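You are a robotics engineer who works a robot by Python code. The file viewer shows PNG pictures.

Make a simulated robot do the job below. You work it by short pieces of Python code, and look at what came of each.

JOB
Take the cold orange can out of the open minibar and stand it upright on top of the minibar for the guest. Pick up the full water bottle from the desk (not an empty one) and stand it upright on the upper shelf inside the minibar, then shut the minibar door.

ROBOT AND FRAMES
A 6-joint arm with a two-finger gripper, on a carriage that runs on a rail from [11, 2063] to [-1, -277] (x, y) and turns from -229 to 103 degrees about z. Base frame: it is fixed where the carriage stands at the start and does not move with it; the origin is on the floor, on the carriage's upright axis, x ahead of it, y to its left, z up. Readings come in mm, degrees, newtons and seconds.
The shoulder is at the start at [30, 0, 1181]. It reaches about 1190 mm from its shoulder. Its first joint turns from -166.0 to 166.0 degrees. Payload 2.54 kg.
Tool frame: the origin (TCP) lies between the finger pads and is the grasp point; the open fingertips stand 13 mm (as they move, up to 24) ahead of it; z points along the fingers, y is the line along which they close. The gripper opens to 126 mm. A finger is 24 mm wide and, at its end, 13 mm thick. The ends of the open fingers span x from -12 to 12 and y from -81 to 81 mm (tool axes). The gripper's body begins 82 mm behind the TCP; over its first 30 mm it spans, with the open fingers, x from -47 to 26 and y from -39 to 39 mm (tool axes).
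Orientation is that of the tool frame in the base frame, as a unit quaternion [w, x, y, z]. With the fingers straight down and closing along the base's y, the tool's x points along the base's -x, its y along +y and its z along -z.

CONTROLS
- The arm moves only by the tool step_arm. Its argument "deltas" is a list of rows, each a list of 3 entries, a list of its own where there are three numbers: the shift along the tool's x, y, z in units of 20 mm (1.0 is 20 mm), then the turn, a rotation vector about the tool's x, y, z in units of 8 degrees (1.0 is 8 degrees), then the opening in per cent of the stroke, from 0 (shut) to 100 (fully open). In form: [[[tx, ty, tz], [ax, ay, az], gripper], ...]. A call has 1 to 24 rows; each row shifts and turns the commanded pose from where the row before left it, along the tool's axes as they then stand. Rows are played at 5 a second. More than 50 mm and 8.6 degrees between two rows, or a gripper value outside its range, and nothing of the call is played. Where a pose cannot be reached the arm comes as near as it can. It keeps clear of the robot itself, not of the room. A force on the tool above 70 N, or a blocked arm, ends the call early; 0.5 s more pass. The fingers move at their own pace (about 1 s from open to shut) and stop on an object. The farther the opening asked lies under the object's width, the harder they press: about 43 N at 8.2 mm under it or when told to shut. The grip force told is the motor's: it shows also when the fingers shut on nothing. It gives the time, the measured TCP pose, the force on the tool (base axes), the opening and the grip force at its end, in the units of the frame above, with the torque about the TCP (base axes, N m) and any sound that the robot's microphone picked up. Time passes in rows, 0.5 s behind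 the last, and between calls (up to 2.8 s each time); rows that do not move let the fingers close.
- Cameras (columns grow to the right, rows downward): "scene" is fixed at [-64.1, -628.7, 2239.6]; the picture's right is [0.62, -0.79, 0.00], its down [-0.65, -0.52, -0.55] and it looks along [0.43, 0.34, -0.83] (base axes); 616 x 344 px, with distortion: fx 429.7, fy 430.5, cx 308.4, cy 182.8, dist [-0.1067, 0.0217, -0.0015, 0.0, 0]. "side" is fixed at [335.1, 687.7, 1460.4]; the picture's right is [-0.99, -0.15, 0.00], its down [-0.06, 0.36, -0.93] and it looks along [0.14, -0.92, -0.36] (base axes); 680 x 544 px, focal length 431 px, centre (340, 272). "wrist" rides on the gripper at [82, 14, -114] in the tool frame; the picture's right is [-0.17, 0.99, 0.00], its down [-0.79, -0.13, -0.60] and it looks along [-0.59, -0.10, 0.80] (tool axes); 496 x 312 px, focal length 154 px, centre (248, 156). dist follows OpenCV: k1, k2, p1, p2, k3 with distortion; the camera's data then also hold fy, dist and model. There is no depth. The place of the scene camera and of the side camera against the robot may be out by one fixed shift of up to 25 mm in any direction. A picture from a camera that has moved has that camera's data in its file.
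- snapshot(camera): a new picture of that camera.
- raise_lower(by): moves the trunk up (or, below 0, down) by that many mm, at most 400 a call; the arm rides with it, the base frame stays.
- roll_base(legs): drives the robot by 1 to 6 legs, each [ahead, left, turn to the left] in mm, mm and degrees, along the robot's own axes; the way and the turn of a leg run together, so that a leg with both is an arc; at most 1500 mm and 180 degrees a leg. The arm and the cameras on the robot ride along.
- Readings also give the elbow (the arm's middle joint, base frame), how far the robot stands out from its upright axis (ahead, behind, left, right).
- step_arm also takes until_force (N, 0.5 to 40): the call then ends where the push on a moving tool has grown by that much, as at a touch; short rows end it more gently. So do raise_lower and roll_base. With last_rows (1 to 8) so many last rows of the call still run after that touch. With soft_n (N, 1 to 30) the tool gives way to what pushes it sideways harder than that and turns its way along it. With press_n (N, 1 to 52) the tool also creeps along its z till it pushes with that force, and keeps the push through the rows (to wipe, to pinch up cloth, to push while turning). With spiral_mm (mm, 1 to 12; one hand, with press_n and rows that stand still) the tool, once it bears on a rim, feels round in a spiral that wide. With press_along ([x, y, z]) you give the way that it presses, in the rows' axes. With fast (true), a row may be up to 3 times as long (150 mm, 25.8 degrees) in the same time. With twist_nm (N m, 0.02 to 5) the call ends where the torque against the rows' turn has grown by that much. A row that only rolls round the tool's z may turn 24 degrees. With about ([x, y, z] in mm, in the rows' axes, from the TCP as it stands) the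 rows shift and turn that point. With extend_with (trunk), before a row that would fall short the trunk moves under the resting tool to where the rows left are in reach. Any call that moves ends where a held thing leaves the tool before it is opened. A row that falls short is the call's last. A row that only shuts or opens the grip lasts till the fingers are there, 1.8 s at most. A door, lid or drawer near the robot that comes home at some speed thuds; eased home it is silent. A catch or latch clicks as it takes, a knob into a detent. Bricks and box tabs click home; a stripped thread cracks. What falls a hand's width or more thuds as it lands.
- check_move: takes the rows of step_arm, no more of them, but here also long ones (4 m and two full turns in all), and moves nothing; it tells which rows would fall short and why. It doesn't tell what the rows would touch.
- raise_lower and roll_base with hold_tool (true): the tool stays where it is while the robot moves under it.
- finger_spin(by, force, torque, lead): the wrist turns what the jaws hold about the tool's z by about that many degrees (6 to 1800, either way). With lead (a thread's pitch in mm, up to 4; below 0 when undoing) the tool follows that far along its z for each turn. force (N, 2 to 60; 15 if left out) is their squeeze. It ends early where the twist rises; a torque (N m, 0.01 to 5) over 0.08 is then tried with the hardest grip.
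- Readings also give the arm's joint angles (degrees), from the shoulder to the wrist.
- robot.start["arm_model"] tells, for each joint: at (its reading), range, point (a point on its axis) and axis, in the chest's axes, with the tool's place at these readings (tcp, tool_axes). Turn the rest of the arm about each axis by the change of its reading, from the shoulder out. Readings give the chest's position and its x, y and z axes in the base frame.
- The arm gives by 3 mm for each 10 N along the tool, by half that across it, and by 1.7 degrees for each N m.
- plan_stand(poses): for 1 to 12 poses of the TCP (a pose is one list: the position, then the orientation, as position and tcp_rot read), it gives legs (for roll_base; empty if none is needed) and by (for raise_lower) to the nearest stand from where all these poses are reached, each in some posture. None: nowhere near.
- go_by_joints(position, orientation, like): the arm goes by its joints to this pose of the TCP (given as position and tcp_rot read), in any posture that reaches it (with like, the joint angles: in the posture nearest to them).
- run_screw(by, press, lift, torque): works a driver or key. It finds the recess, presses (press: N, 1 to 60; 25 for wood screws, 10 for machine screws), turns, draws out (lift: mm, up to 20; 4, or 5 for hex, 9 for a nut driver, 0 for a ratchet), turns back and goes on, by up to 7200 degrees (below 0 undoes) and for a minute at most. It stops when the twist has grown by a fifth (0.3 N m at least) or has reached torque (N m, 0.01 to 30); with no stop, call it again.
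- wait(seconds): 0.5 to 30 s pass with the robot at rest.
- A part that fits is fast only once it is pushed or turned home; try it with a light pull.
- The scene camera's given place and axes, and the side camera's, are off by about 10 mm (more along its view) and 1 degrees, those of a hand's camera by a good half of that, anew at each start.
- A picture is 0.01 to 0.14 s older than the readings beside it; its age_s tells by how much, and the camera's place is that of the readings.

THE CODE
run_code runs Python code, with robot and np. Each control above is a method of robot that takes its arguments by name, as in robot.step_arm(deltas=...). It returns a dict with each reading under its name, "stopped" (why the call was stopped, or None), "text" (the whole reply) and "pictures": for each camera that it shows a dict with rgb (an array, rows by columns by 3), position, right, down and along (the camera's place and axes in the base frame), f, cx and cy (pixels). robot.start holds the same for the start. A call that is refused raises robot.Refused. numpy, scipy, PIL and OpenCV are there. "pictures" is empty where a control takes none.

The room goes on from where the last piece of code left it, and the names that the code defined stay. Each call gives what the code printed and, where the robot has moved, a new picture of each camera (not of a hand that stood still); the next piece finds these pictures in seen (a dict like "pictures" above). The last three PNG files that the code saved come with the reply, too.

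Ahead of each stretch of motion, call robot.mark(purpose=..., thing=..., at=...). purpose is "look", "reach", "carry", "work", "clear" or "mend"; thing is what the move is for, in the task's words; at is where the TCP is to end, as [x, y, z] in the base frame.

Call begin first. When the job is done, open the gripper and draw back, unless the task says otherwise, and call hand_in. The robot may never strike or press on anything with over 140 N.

Request:
begin()

```text
The code runs in /workdir/runs/start0.
clock: 0.0
position: [332.4, 80.1, 1540.3]
tcp_rot: [0.0, 0.0, 1.0, 0.0]
wrist_force: [0.6, -0.5, 0.9]
moment: [-0.01, 0.02, -0.03]
finger_gap: 124.8
grasp_force: 0.0
joint angles: [-15.0, -21.0, 0.0, 64.6, 0.0, 90.0, 15.0]
elbow: [-126.4, -40.8, 1601.8]
trunk travel left (down, up): [-402.0, 88.0]
robot x, y, heading: [-1.0, -0.8, -0.1]
stands out: [379.0, 237.0, 2293.0, 508.0]
chest position: [0.0, 0.5, 1179.8]
chest axes: [[1.0, 0.0, 0.0], [0.0, 1.0, 0.0], [0.0, 0.0, 1.0]]
at 0 s; pictures: scene, wrist, side
```

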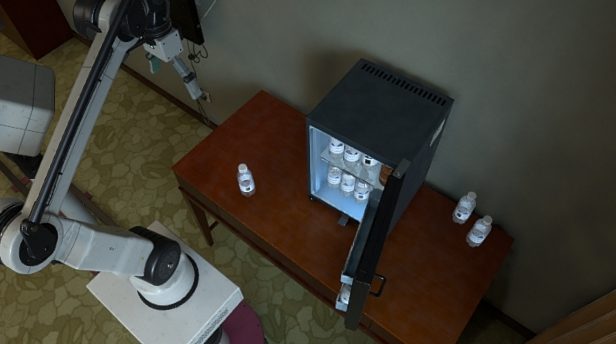

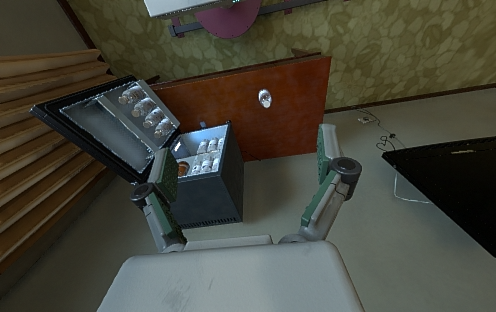

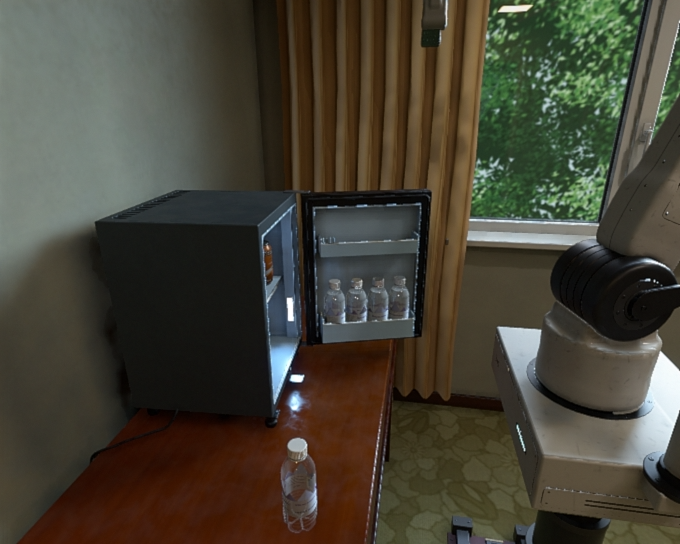

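```python
from PIL import Image
import cv2, json
s=robot.start
for k,v in s.items():
    if k!='pictures': print(k, v)
for k,p in s['pictures'].items():
    print(k,{a:b for a,b in p.items() if a!='rgb'})
def up(p,box,sc,name):
    im=Image.fromarray(p['rgb']).crop(box)
    im=im.resize((int(im.width*sc),int(im.height*sc)),Image.BICUBIC); im.save(name)
P0=s['pictures']
up(P0['scene'],(280,40,530,340),4,'a.png')
up(P0['side'],(220,170,450,544),3,'b.png')
up(P0['wrist'],(20,40,340,240),4,'c.png')
```

```text
stopped None
text clock: 0.0
position: [332.4, 80.1, 1540.3]
tcp_rot: [0.0, 0.0, 1.0, 0.0]
wrist_force: [0.6, -0.5, 0.9]
moment: [-0.01, 0.02, -0.03]
finger_gap: 124.8
grasp_force: 0.0
joint angles: [-15.0, -21.0, 0.0, 64.6, 0.0, 90.0, 15.0]
elbow: [-126.4, -40.8, 1601.8]
trunk travel left (down, up): [-402.0, 88.0]
robot x, y, heading: [-1.0, -0.8, -0.1]
stands out: [379.0, 237.0, 2293.0, 508.0]
chest position: [0.0, 0.5, 1179.8]
chest axes: [[1.0, 0.0, 0.0], [0.0, 1.0, 0.0], [0.0, 0.0, 1.0]]
clock 0.0
position [332.4, 80.1, 1540.3]
tcp_rot [0.0, 0.0, 1.0, 0.0]
wrist_force [0.6, -0.5, 0.9]
moment [-0.01, 0.02, -0.03]
finger_gap 124.8
grasp_force 0.0
joint angles [-15.0, -21.0, 0.0, 64.6, 0.0, 90.0, 15.0]
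elbow [-126.4, -40.8, 1601.8]
trunk travel left (down, up) [-402.0, 88.0]
robot x, y, heading [-1.0, -0.8, -0.1]
stands out [379.0, 237.0, 2293.0, 508.0]
chest position [0.0, 0.5, 1179.8]
chest axes [[1.0, 0.0, 0.0], [0.0, 1.0, 0.0], [0.0, 0.0, 1.0]]
arm_model {'at': [-14.95, -21.02, 0.0, 64.59, 0.0, 90.0, 14.95], 'range': [[-164.0, 164.0], [-52.0, 84.0], [0.0, 0.0], [28.0, 167.0], [-164.0, 164.0], [-115.0, 115.0], [-172.0, 172.0]], 'point': [[30.0, 0.0, -178.0], [30.0, 0.0, 0.0], [-16.5, -12.4, 125.2], [-125.0, -41.4, 417.4], [235.3, 54.8, 594.6], [331.9, 80.6, 594.6], [331.9, 80.6, 529.6]], 'axis': [[0.0, 0.0, -1.0], [0.0, 0.0, 0.0], [0.0, 0.0, 0.0], [0.0, 0.0, 0.0], [0.9661, 0.258, 0.0], [-0.258, 0.9661, 0.0], [0.0, 0.0, -1.0]], 'slides': [False, False, False, False, False, False, False], 'tcp': [331.9, 80.6, 358.8], 'tool_axes': [[-1.0, 0.0, 0.0], [0.0, 1.0, 0.0], [0.0, 0.0, -1.0]]}
scene {'position': array([ -64.1, -628.7, 2239.6]), 'right': array([ 0.6193, -0.7852,  0.    ]), 'down': array([-0.6539, -0.5157, -0.5536]), 'along': array([ 0.4347,  0.3428, -0.8328]), 'f': 429.7, 'cx': 308.4, 'cy': 182.8, 'fy': 430.5, 'dist': array([-0.1067,  0.0217, -0.0015,  0.    ,  0.    ]), 'model': 'radial', 'age_s': 0.092}
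wrist {'position': array([ 248.7,   93.5, 1655.3]), 'right': array([ 1.668e-01,  9.860e-01, -3.000e-04]), 'down': array([ 0.7911, -0.1337,  0.5969]), 'along': array([ 0.5885, -0.0998, -0.8023]), 'f': 154.3, 'cx': 248.0, 'cy': 156.0, 'age_s': 0.016}
side {'position': array([ 335.1,  687.7, 1460.4]), 'right': array([-0.9883, -0.1528,  0.    ]), 'down': array([-0.0553,  0.3577, -0.9322]), 'along': array([ 0.1425, -0.9212, -0.3619]), 'f': 431.0, 'cx': 340.0, 'cy': 272.0, 'age_s': 0.052}
at 0 s; pictures: a.png, b.png, c.png
```

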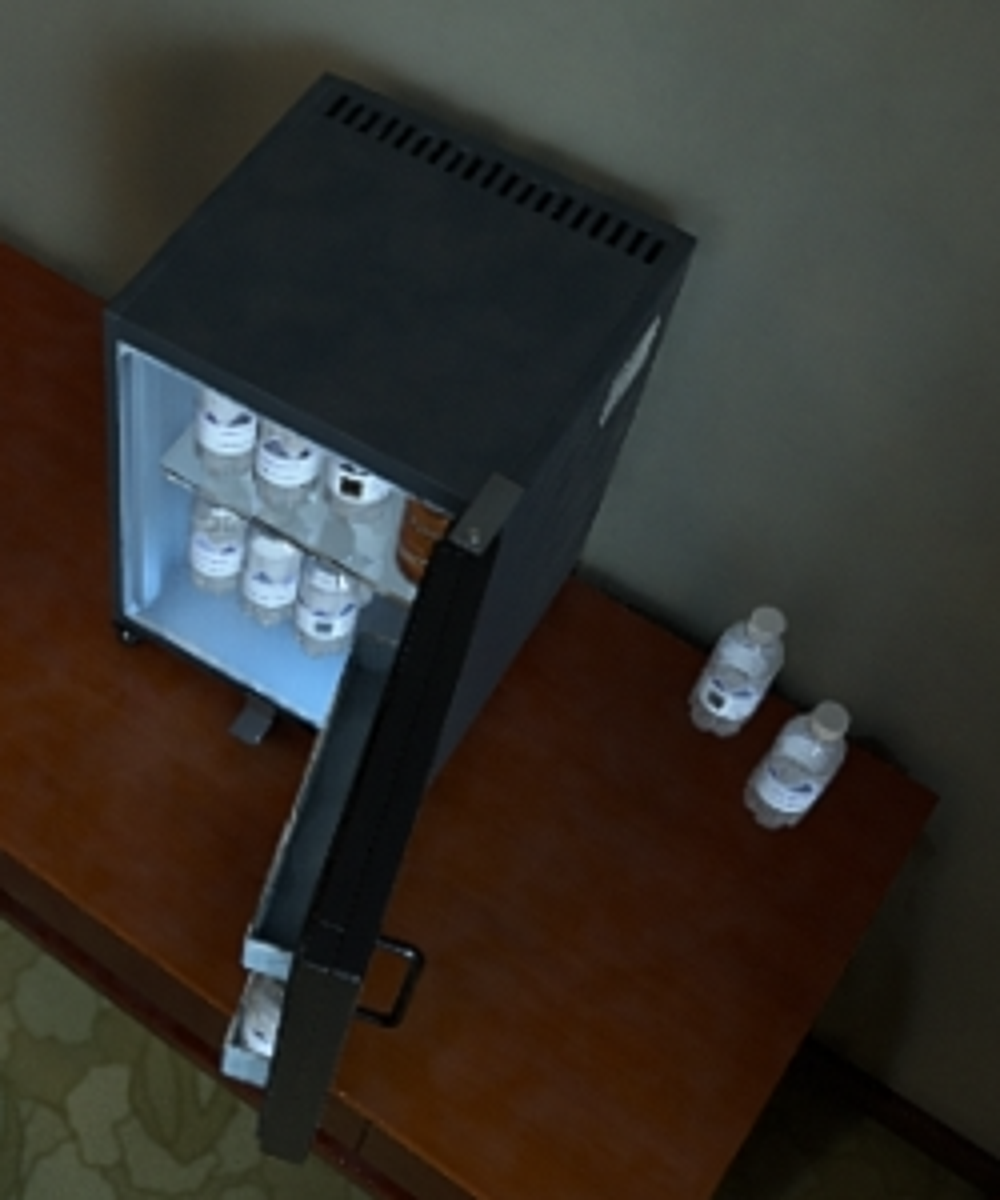

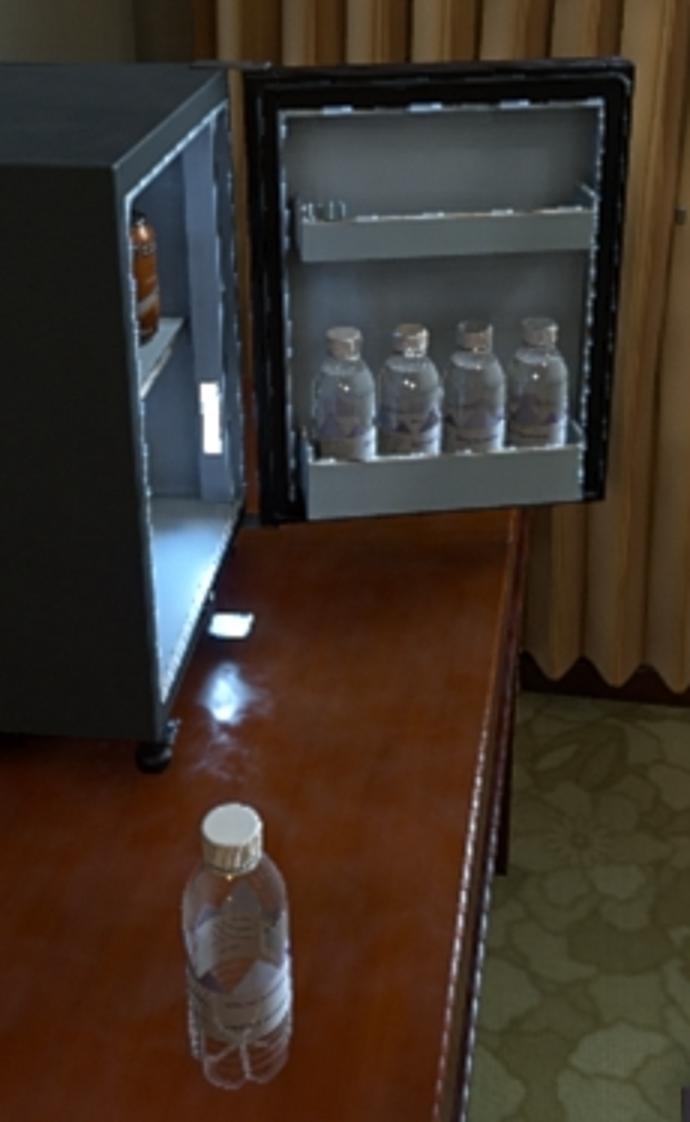

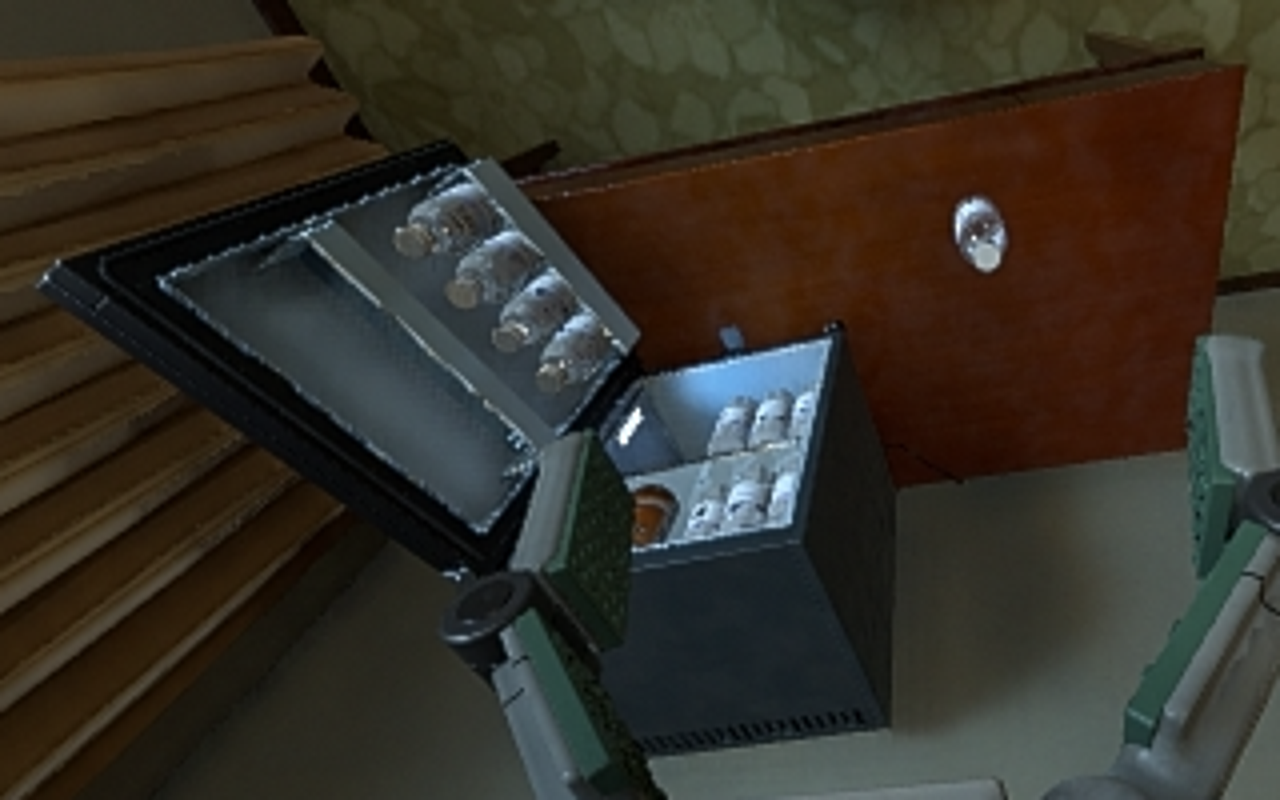

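```python
def avg(cam,n=8):
    ims=[]
    for i in range(n):
        r=robot.snapshot(camera=cam); p=r['pictures'][cam]; ims.append(p['rgb'].astype(float))
    p=dict(p); p['rgb']=np.clip(np.mean(ims,0),0,255).astype(np.uint8); p['fl']=np.mean(ims,0)
    return p
A={c:avg(c,6) for c in ['scene','side','wrist']}
def up(p,box,sc,name=None,g=1.0,grid=False):
    a=p['fl'] if 'fl' in p else p['rgb'].astype(float)
    a=(255*(a/255)**g).clip(0,255).astype(np.uint8)
    im=Image.fromarray(a).crop(box)
    im=im.resize((int(im.width*sc),int(im.height*sc)),Image.BICUBIC)
    if name: im.save(name)
    return im
up(A['side'],(265,425,335,544),9,'a.png',0.75)
i1=up(A['scene'],(225,155,270,205),14,None,0.8); i2=up(A['scene'],(440,185,505,255),12,None,0.8)
im=Image.new('RGB',(i1.width+i2.width,i2.height)); im.paste(i1,(0,0)); im.paste(i2,(i1.width,0)); im.save('b.png')
up(A['side'],(315,265,425,330),10,'c.png',0.75)
print(robot.wait(seconds=0.5)['text'] if False else '')
```

```text
at 0 s; pictures: a.png, b.png, c.png
```

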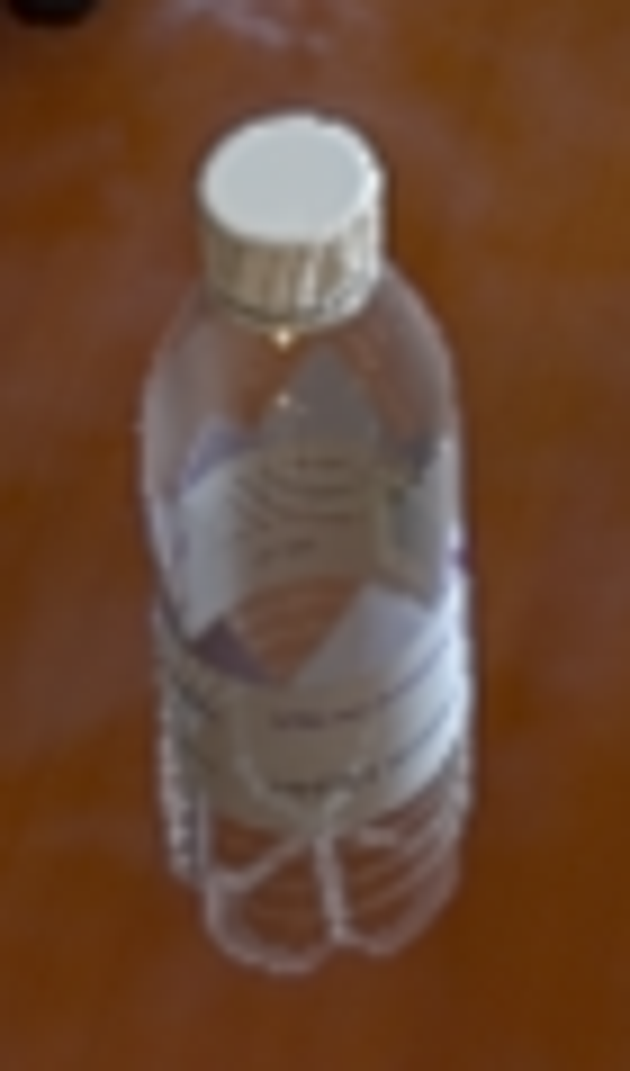

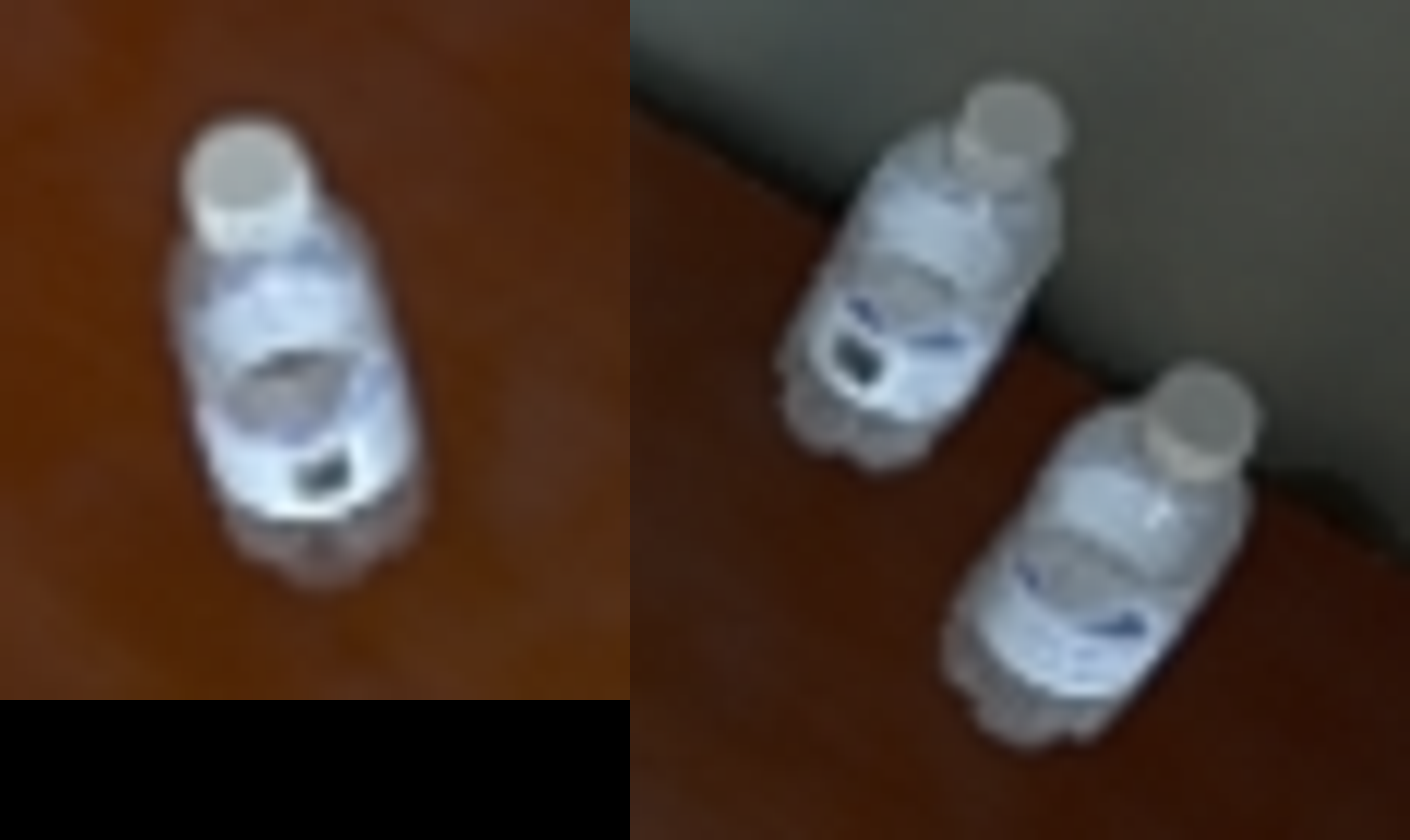

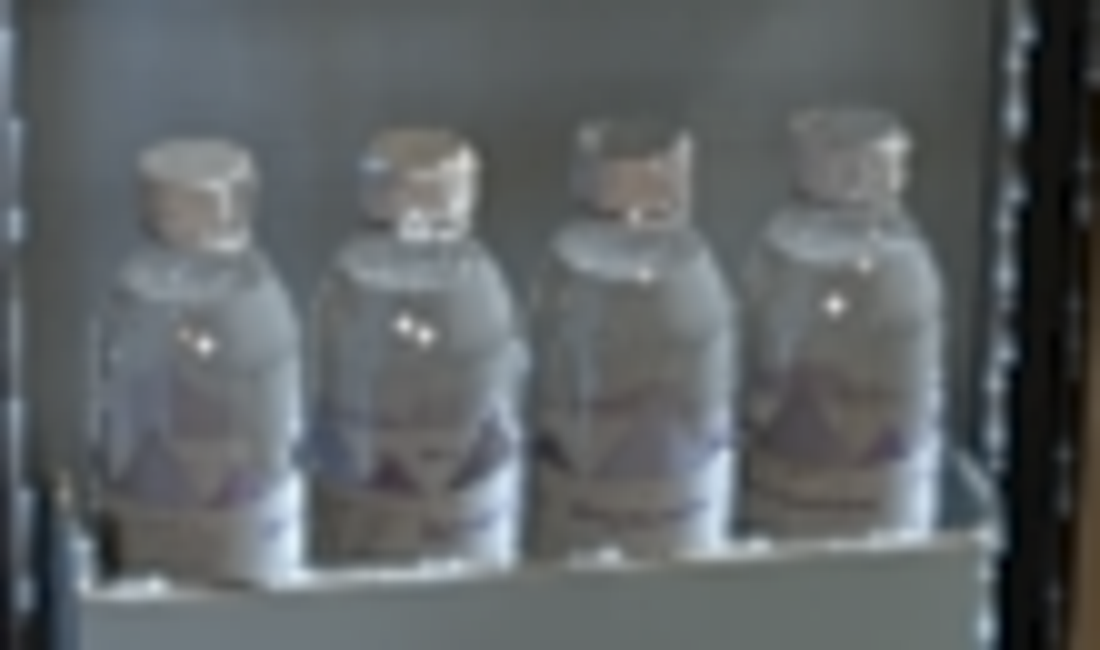

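```python
from PIL import ImageDraw
from scipy.spatial.transform import Rotation as Rot
from scipy.optimize import least_squares
np.set_printoptions(precision=1,suppress=True)
def ray(p,uv):
    fx=p['f']; fy=p.get('fy',fx)
    x=(uv[0]-p['cx'])/fx; y=(uv[1]-p['cy'])/fy
    if 'dist' in p:
        K=np.array([[fx,0,p['cx']],[0,fy,p['cy']],[0,0,1.]])
        x,y=cv2.undistortPoints(np.array([[uv]],float),K,np.array(p['dist'],float))[0,0]
    d=x*np.array(p['right'])+y*np.array(p['down'])+np.array(p['along'])
    return np.array(p['position'],float),d/np.linalg.norm(d)
def proj(p,X):
    X=np.atleast_2d(np.array(X,float))-p['position']
    z=X@p['along']; x=X@p['right']/z; y=X@p['down']/z
    if 'dist' in p:
        k1,k2,p1,p2,k3=p['dist']; r2=x*x+y*y; q=1+k1*r2+k2*r2*r2
        x,y=x*q+2*p1*x*y+p2*(r2+2*x*x), y*q+p1*(r2+2*y*y)+2*p2*x*y
    o=np.c_[p['f']*x+p['cx'],p.get('fy',p['f'])*y+p['cy']]
    return o[0] if len(o)==1 else o
def tri(*obs):
    M=np.zeros((3,3)); b=np.zeros(3); R=[ray(p,uv) for p,uv in obs]
    for o,d in R:
        Q=np.eye(3)-np.outer(d,d); M+=Q; b+=Q@o
    X=np.linalg.solve(M,b)
    return X,np.array([np.linalg.norm(np.cross(X-o,d)) for o,d in R])
def onpl(p,uv,val,ax=2):
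    o,d=ray(p,uv); return o+d*(val-o[ax])/d[ax]
def gz(p,box,sc,name=None,g=0.7,step=10,pts=None,lines=None):
    im=up(p,box,sc,None,g); d=ImageDraw.Draw(im)
    for x in range((box[0]//step+1)*step,box[2],step):
        X=(x-box[0])*sc; d.line([(X,0),(X,8)],fill='yellow'); d.text((X+2,8),str(x),fill='yellow')
        for y in range((box[1]//step+1)*step,box[3],step):
            Y=(y-box[1])*sc; d.ellipse([X-1,Y-1,X+1,Y+1],fill='yellow')
    for y in range((box[1]//step+1)*step,box[3],step):
        Y=(y-box[1])*sc; d.line([(0,Y),(8,Y)],fill='yellow'); d.text((10,Y-5),str(y),fill='yellow')
    if pts is not None:
        for u in np.atleast_2d(proj(p,pts)):
            X=(u[0]-box[0])*sc;Y=(u[1]-box[1])*sc; d.ellipse([X-2,Y-2,X+2,Y+2],fill='red')
    if lines is not None:
        for L in lines:
            u=np.atleast_2d(proj(p,L)); d.line([((a-box[0])*sc,(b-box[1])*sc) for a,b in u],fill='lime')
    if name: im.save(name)
    return im
gz(A['scene'],(295,50,465,235),7,'a.png',0.6)
gz(A['side'],(235,180,445,440),5,'b.png',0.6)
gz(A['wrist'],(120,100,260,235),9,'c.png',0.6)
```

```text
at 0 s; pictures: a.png, b.png, c.png
```

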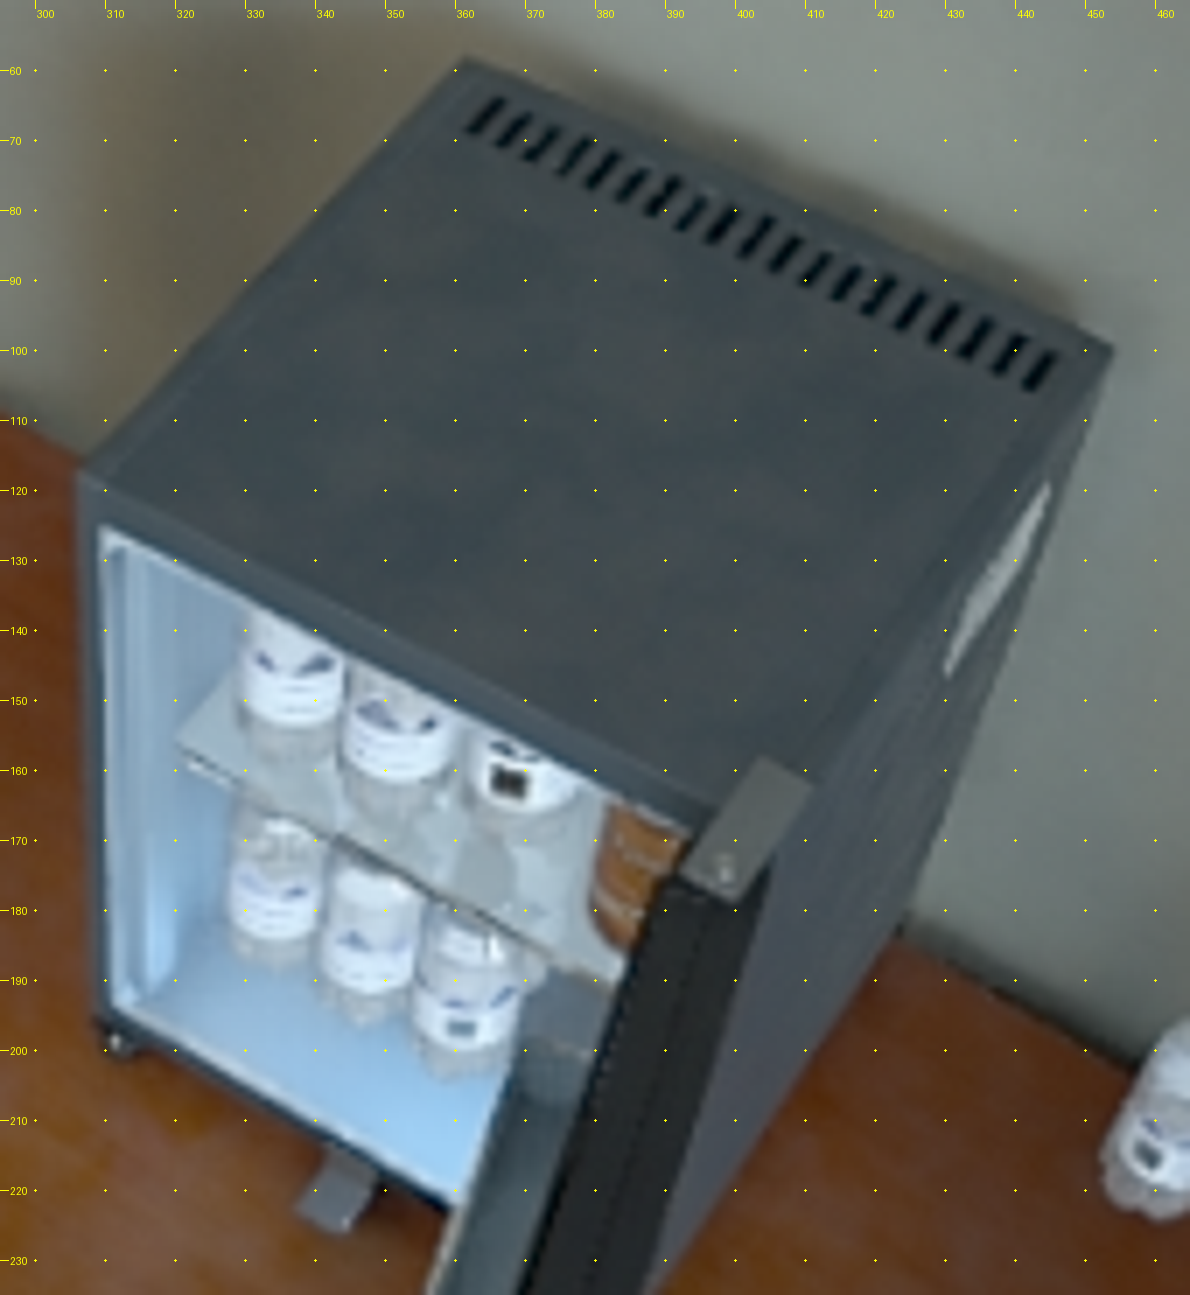

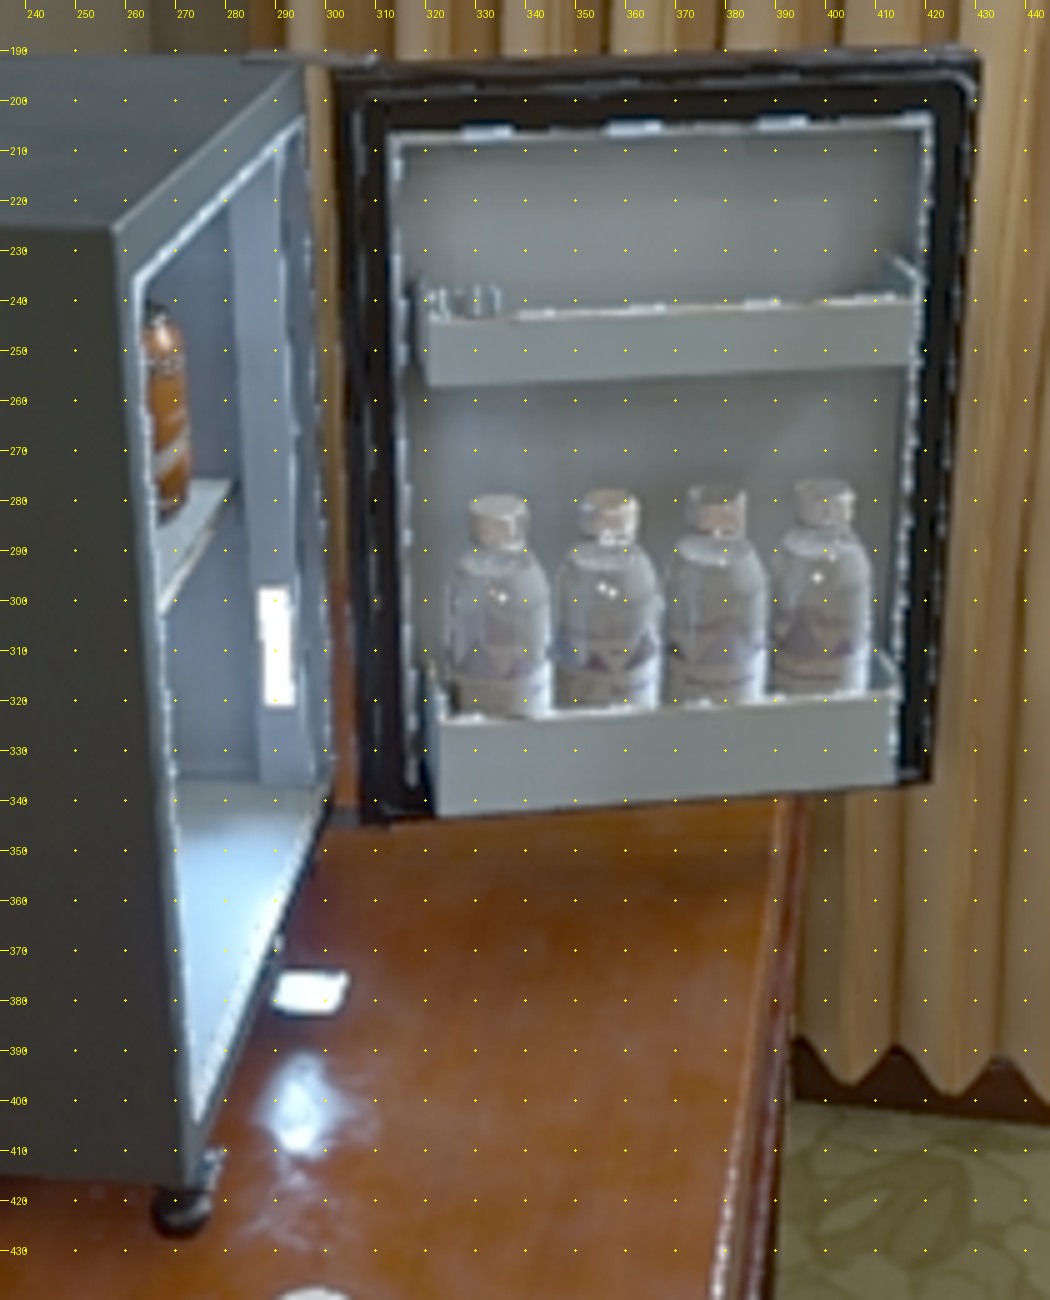

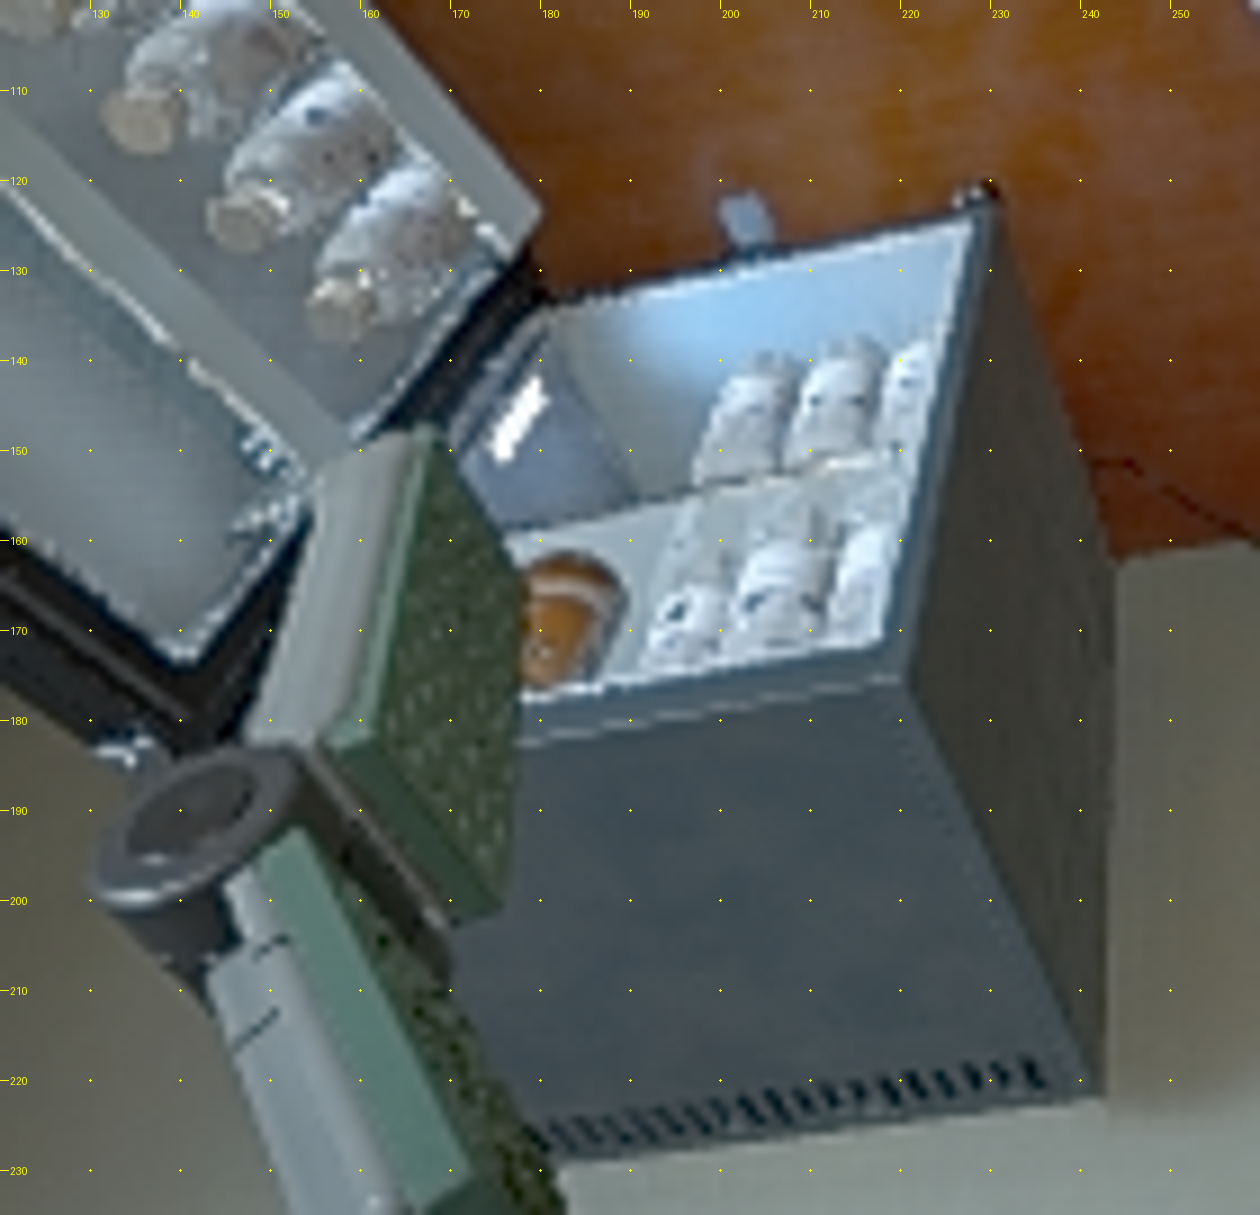

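```python
gz(A['scene'],(320,215,410,344),9,'a.png',0.55)
i1=gz(A['side'],(85,180,200,240),7,None,0.55); i2=gz(A['wrist'],(20,60,160,130),7,None,0.55); i3=gz(A['wrist'],(245,45,345,115),7,None,0.55)
im=Image.new('RGB',(1000,1400)); im.paste(i1,(0,0)); im.paste(i2,(0,420)); im.paste(i3,(0,910)); im.save('b.png')
gz(A['scene'],(130,20,290,200),7,'c.png',0.55)
```

```text
at 0 s; pictures: a.png, b.png, c.png
```

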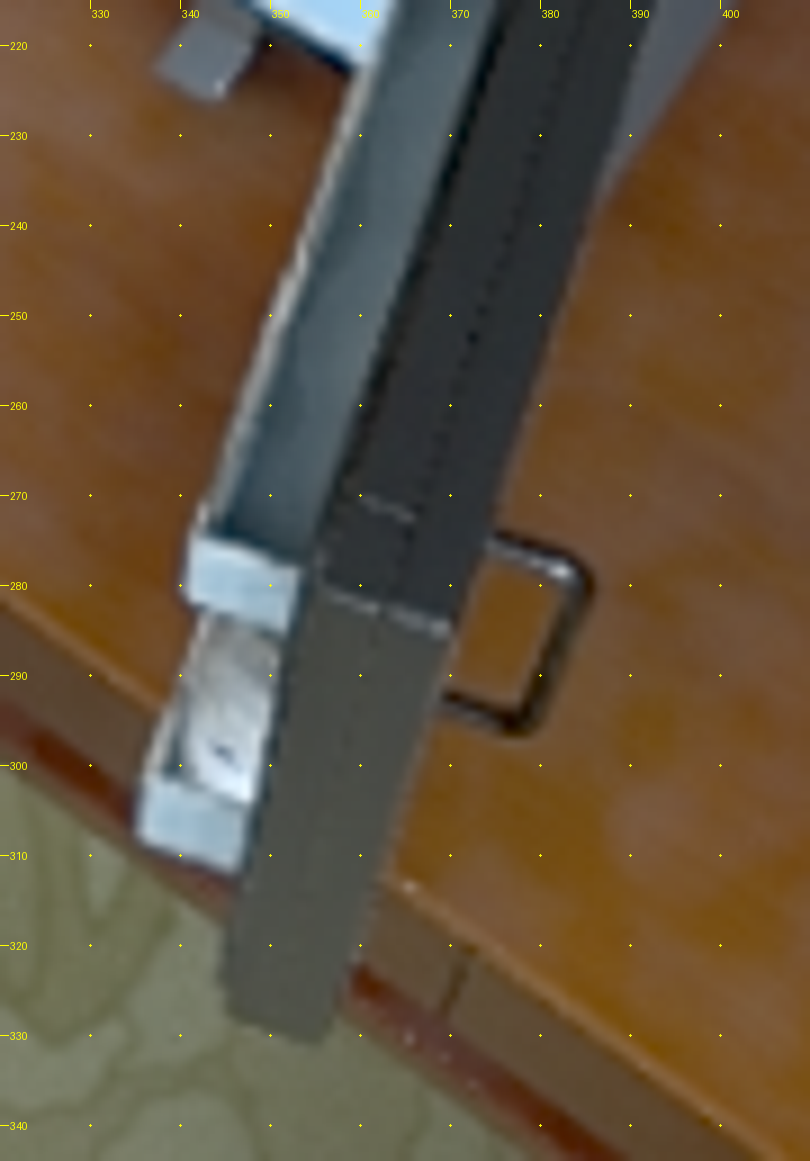

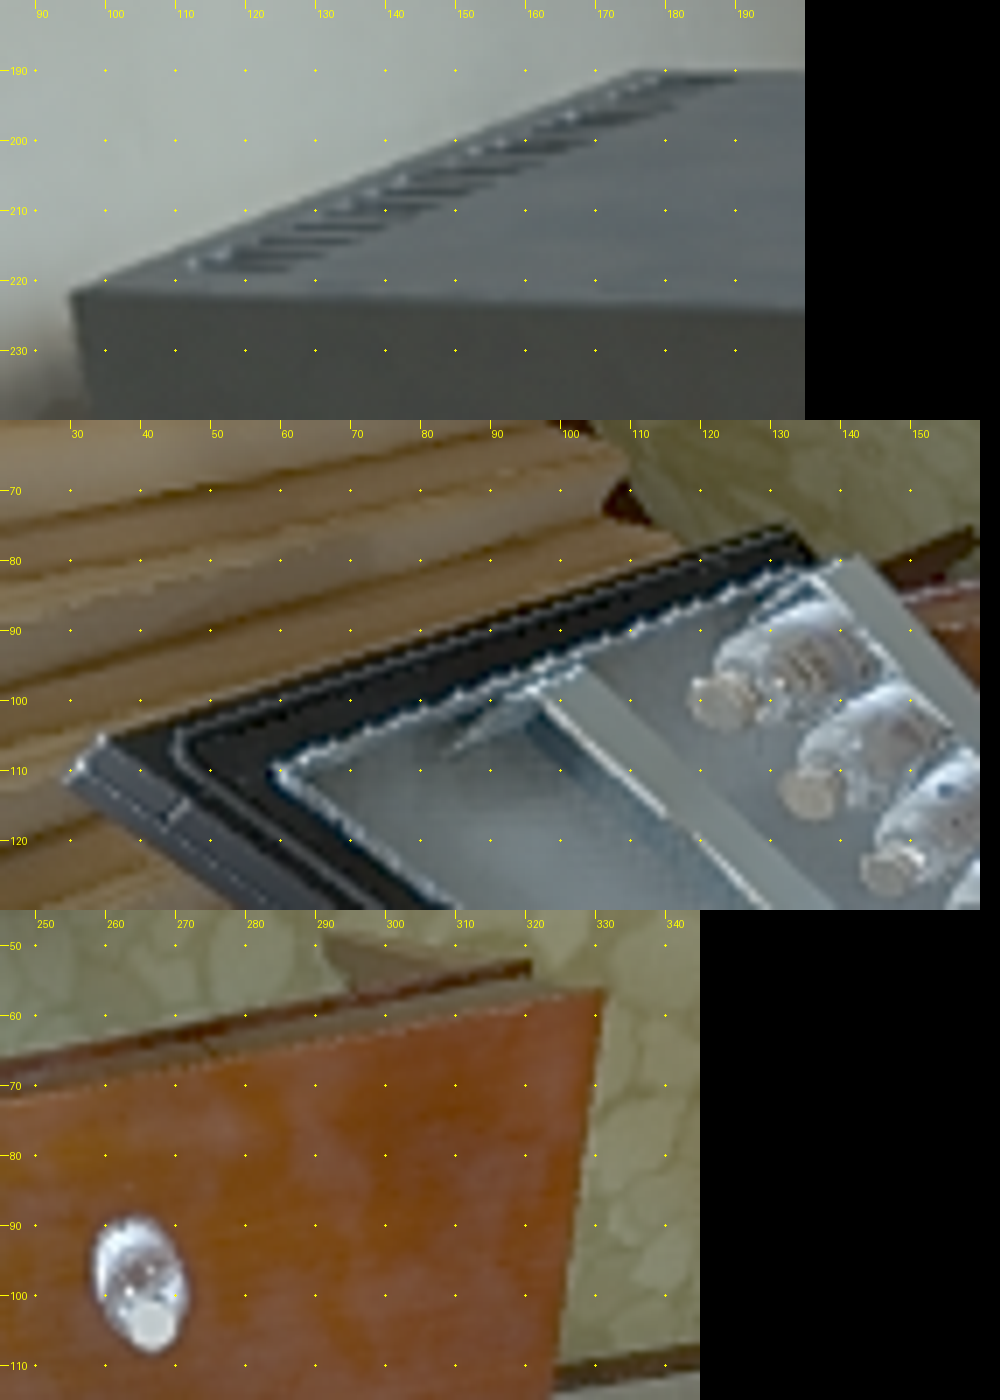

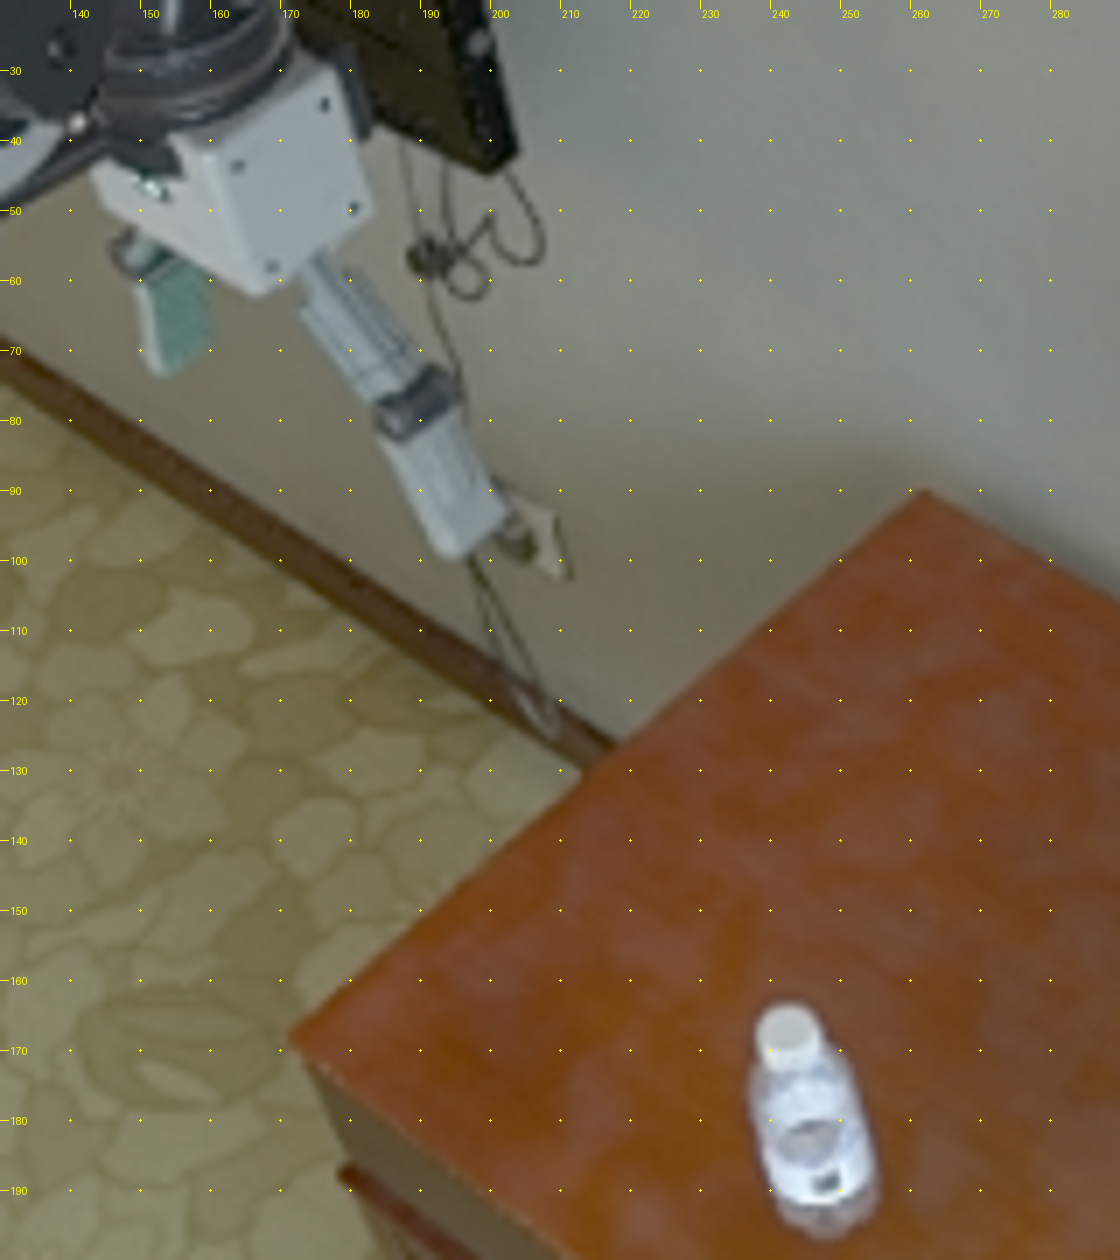

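```python
sc,sd,w0=A['scene'],A['side'],A['wrist']
OBS={
'FLT':{'sc':(306,117.6),'sd':(257.5,225.5),'w0':(220.5,175.5)},
'BLT':{'sc':(361.3,58),'sd':(94.8,221.5),'w0':(242.7,222)},
'BRT':{'sc':(454.3,99.7),'sd':(176.5,189.8)},
'FLB':{'sc':(308.5,196.5),'sd':(272.5,417.5),'w0':(230.5,122.5)},
'cap':{'sc':(242.5,167.2),'sd':(297.4,445.0),'w0':(266.7,104.7)},
'dFL':{'sc':(171,168.5),'w0':(331.2,56.2)},
'hinge':{'sc':(398.6,174.3),'sd':(308.5,191.5),'w0':(133.5,183.3)},
'doorTin':{'sc':(355,280.3),'sd':(431.5,192),'w0':(34.8,105.2)},
'doorBin':{'sc':(344.5,327),'sd':(421,336.5),'w0':(131.5,74.5)},
'tab':{'sc':(343,220.5),'sd':(297,378.5),'w0':(203,124.3)},
'rackU':{'sc':(341.5,274.5),'sd':(419,239.5),'w0':(96,99)},
'rackLb':{'sc':(335,308.5),'sd':(414,337.2),'w0':(142.5,79.3)},
'inTL':{'sc':(309.3,125),'sd':(262,236),'w0':(218,171.2)},
'inBL':{'sc':(310.8,194),'sd':(274,405.5),'w0':(228,124.5)},
}
C={'sc':sc,'sd':sd,'w0':w0}
for k,o in OBS.items():
    print(k,*tri(*[(C[c],uv) for c,uv in o.items()]))
# fingertips
tcp=np.array(s['position'])
for sy in (1,-1):
    print(proj(sc,[tcp+[sx*12,sy*yy,-13] for sx in(-1,1) for yy in (62.4,75.4)]))
    print(proj(sd,[tcp+[sx*12,sy*yy,-13] for sx in(-1,1) for yy in (62.4,75.4)]))
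pts=[tcp+[sx*12,sy*yy,-13] for sx in(-1,1) for yy in (62.4,75.4) for sy in (1,-1)]
gz(sd,(400,0,470,60),12,'a.png',0.6,pts=pts)
gz(sc,(135,50,215,110),12,'b.png',0.6,pts=pts)
gz(w0,(130,110,380,260),5,'c.png',0.6,pts=pts)
```

```text
FLT [ 619.6  -71.7 1251.5] [13.2  9.8  4. ]
BLT [ 947.9  -53.6 1250.3] [17.2 10.   9.3]
BRT [ 964.9 -400.7 1257. ] [16.9 16.9]
FLB [619.7 -76.6 798.6] [16.1 11.2  5.2]
cap [501.  140.5 938.1] [15.1 10.9  4.4]
dFL [377.5 457.9 806.5] [11.3 11.3]
hinge [ 602.5 -406.4 1256. ] [20.8 16.3  6.6]
doorTin [ 285.7 -483.7 1248.7] [14.2 16.8  2.7]
doorBin [ 285.2 -486.3  812.9] [20.8 19.1  4. ]
tab [ 609.6 -244.9  792.4] [25.1 16.9  8.3]
rackU [ 314.6 -428.  1133.6] [18.5 19.8  1.5]
rackLb [ 309.3 -428.4  840.6] [19.7 19.9  2.3]
inTL [ 618.   -84.9 1227.5] [14.1 11.   4. ]
inBL [619.  -87.8 824.9] [18.1 12.5  5.6]
[[157.2  77.6]
 [153.8  75.4]
 [164.7  72.2]
 [161.3  70.1]]
[[428.6  39.7]
 [429.   38. ]
 [406.6  40.1]
 [406.5  38.5]]
[[191.8 100.2]
 [195.6 102.7]
 [199.4  94.3]
 [203.2  96.7]]
[[425.3  52.3]
 [425.   53.3]
 [407.6  52.6]
 [407.7  53.6]]
at 0 s; pictures: a.png, b.png, c.png
```

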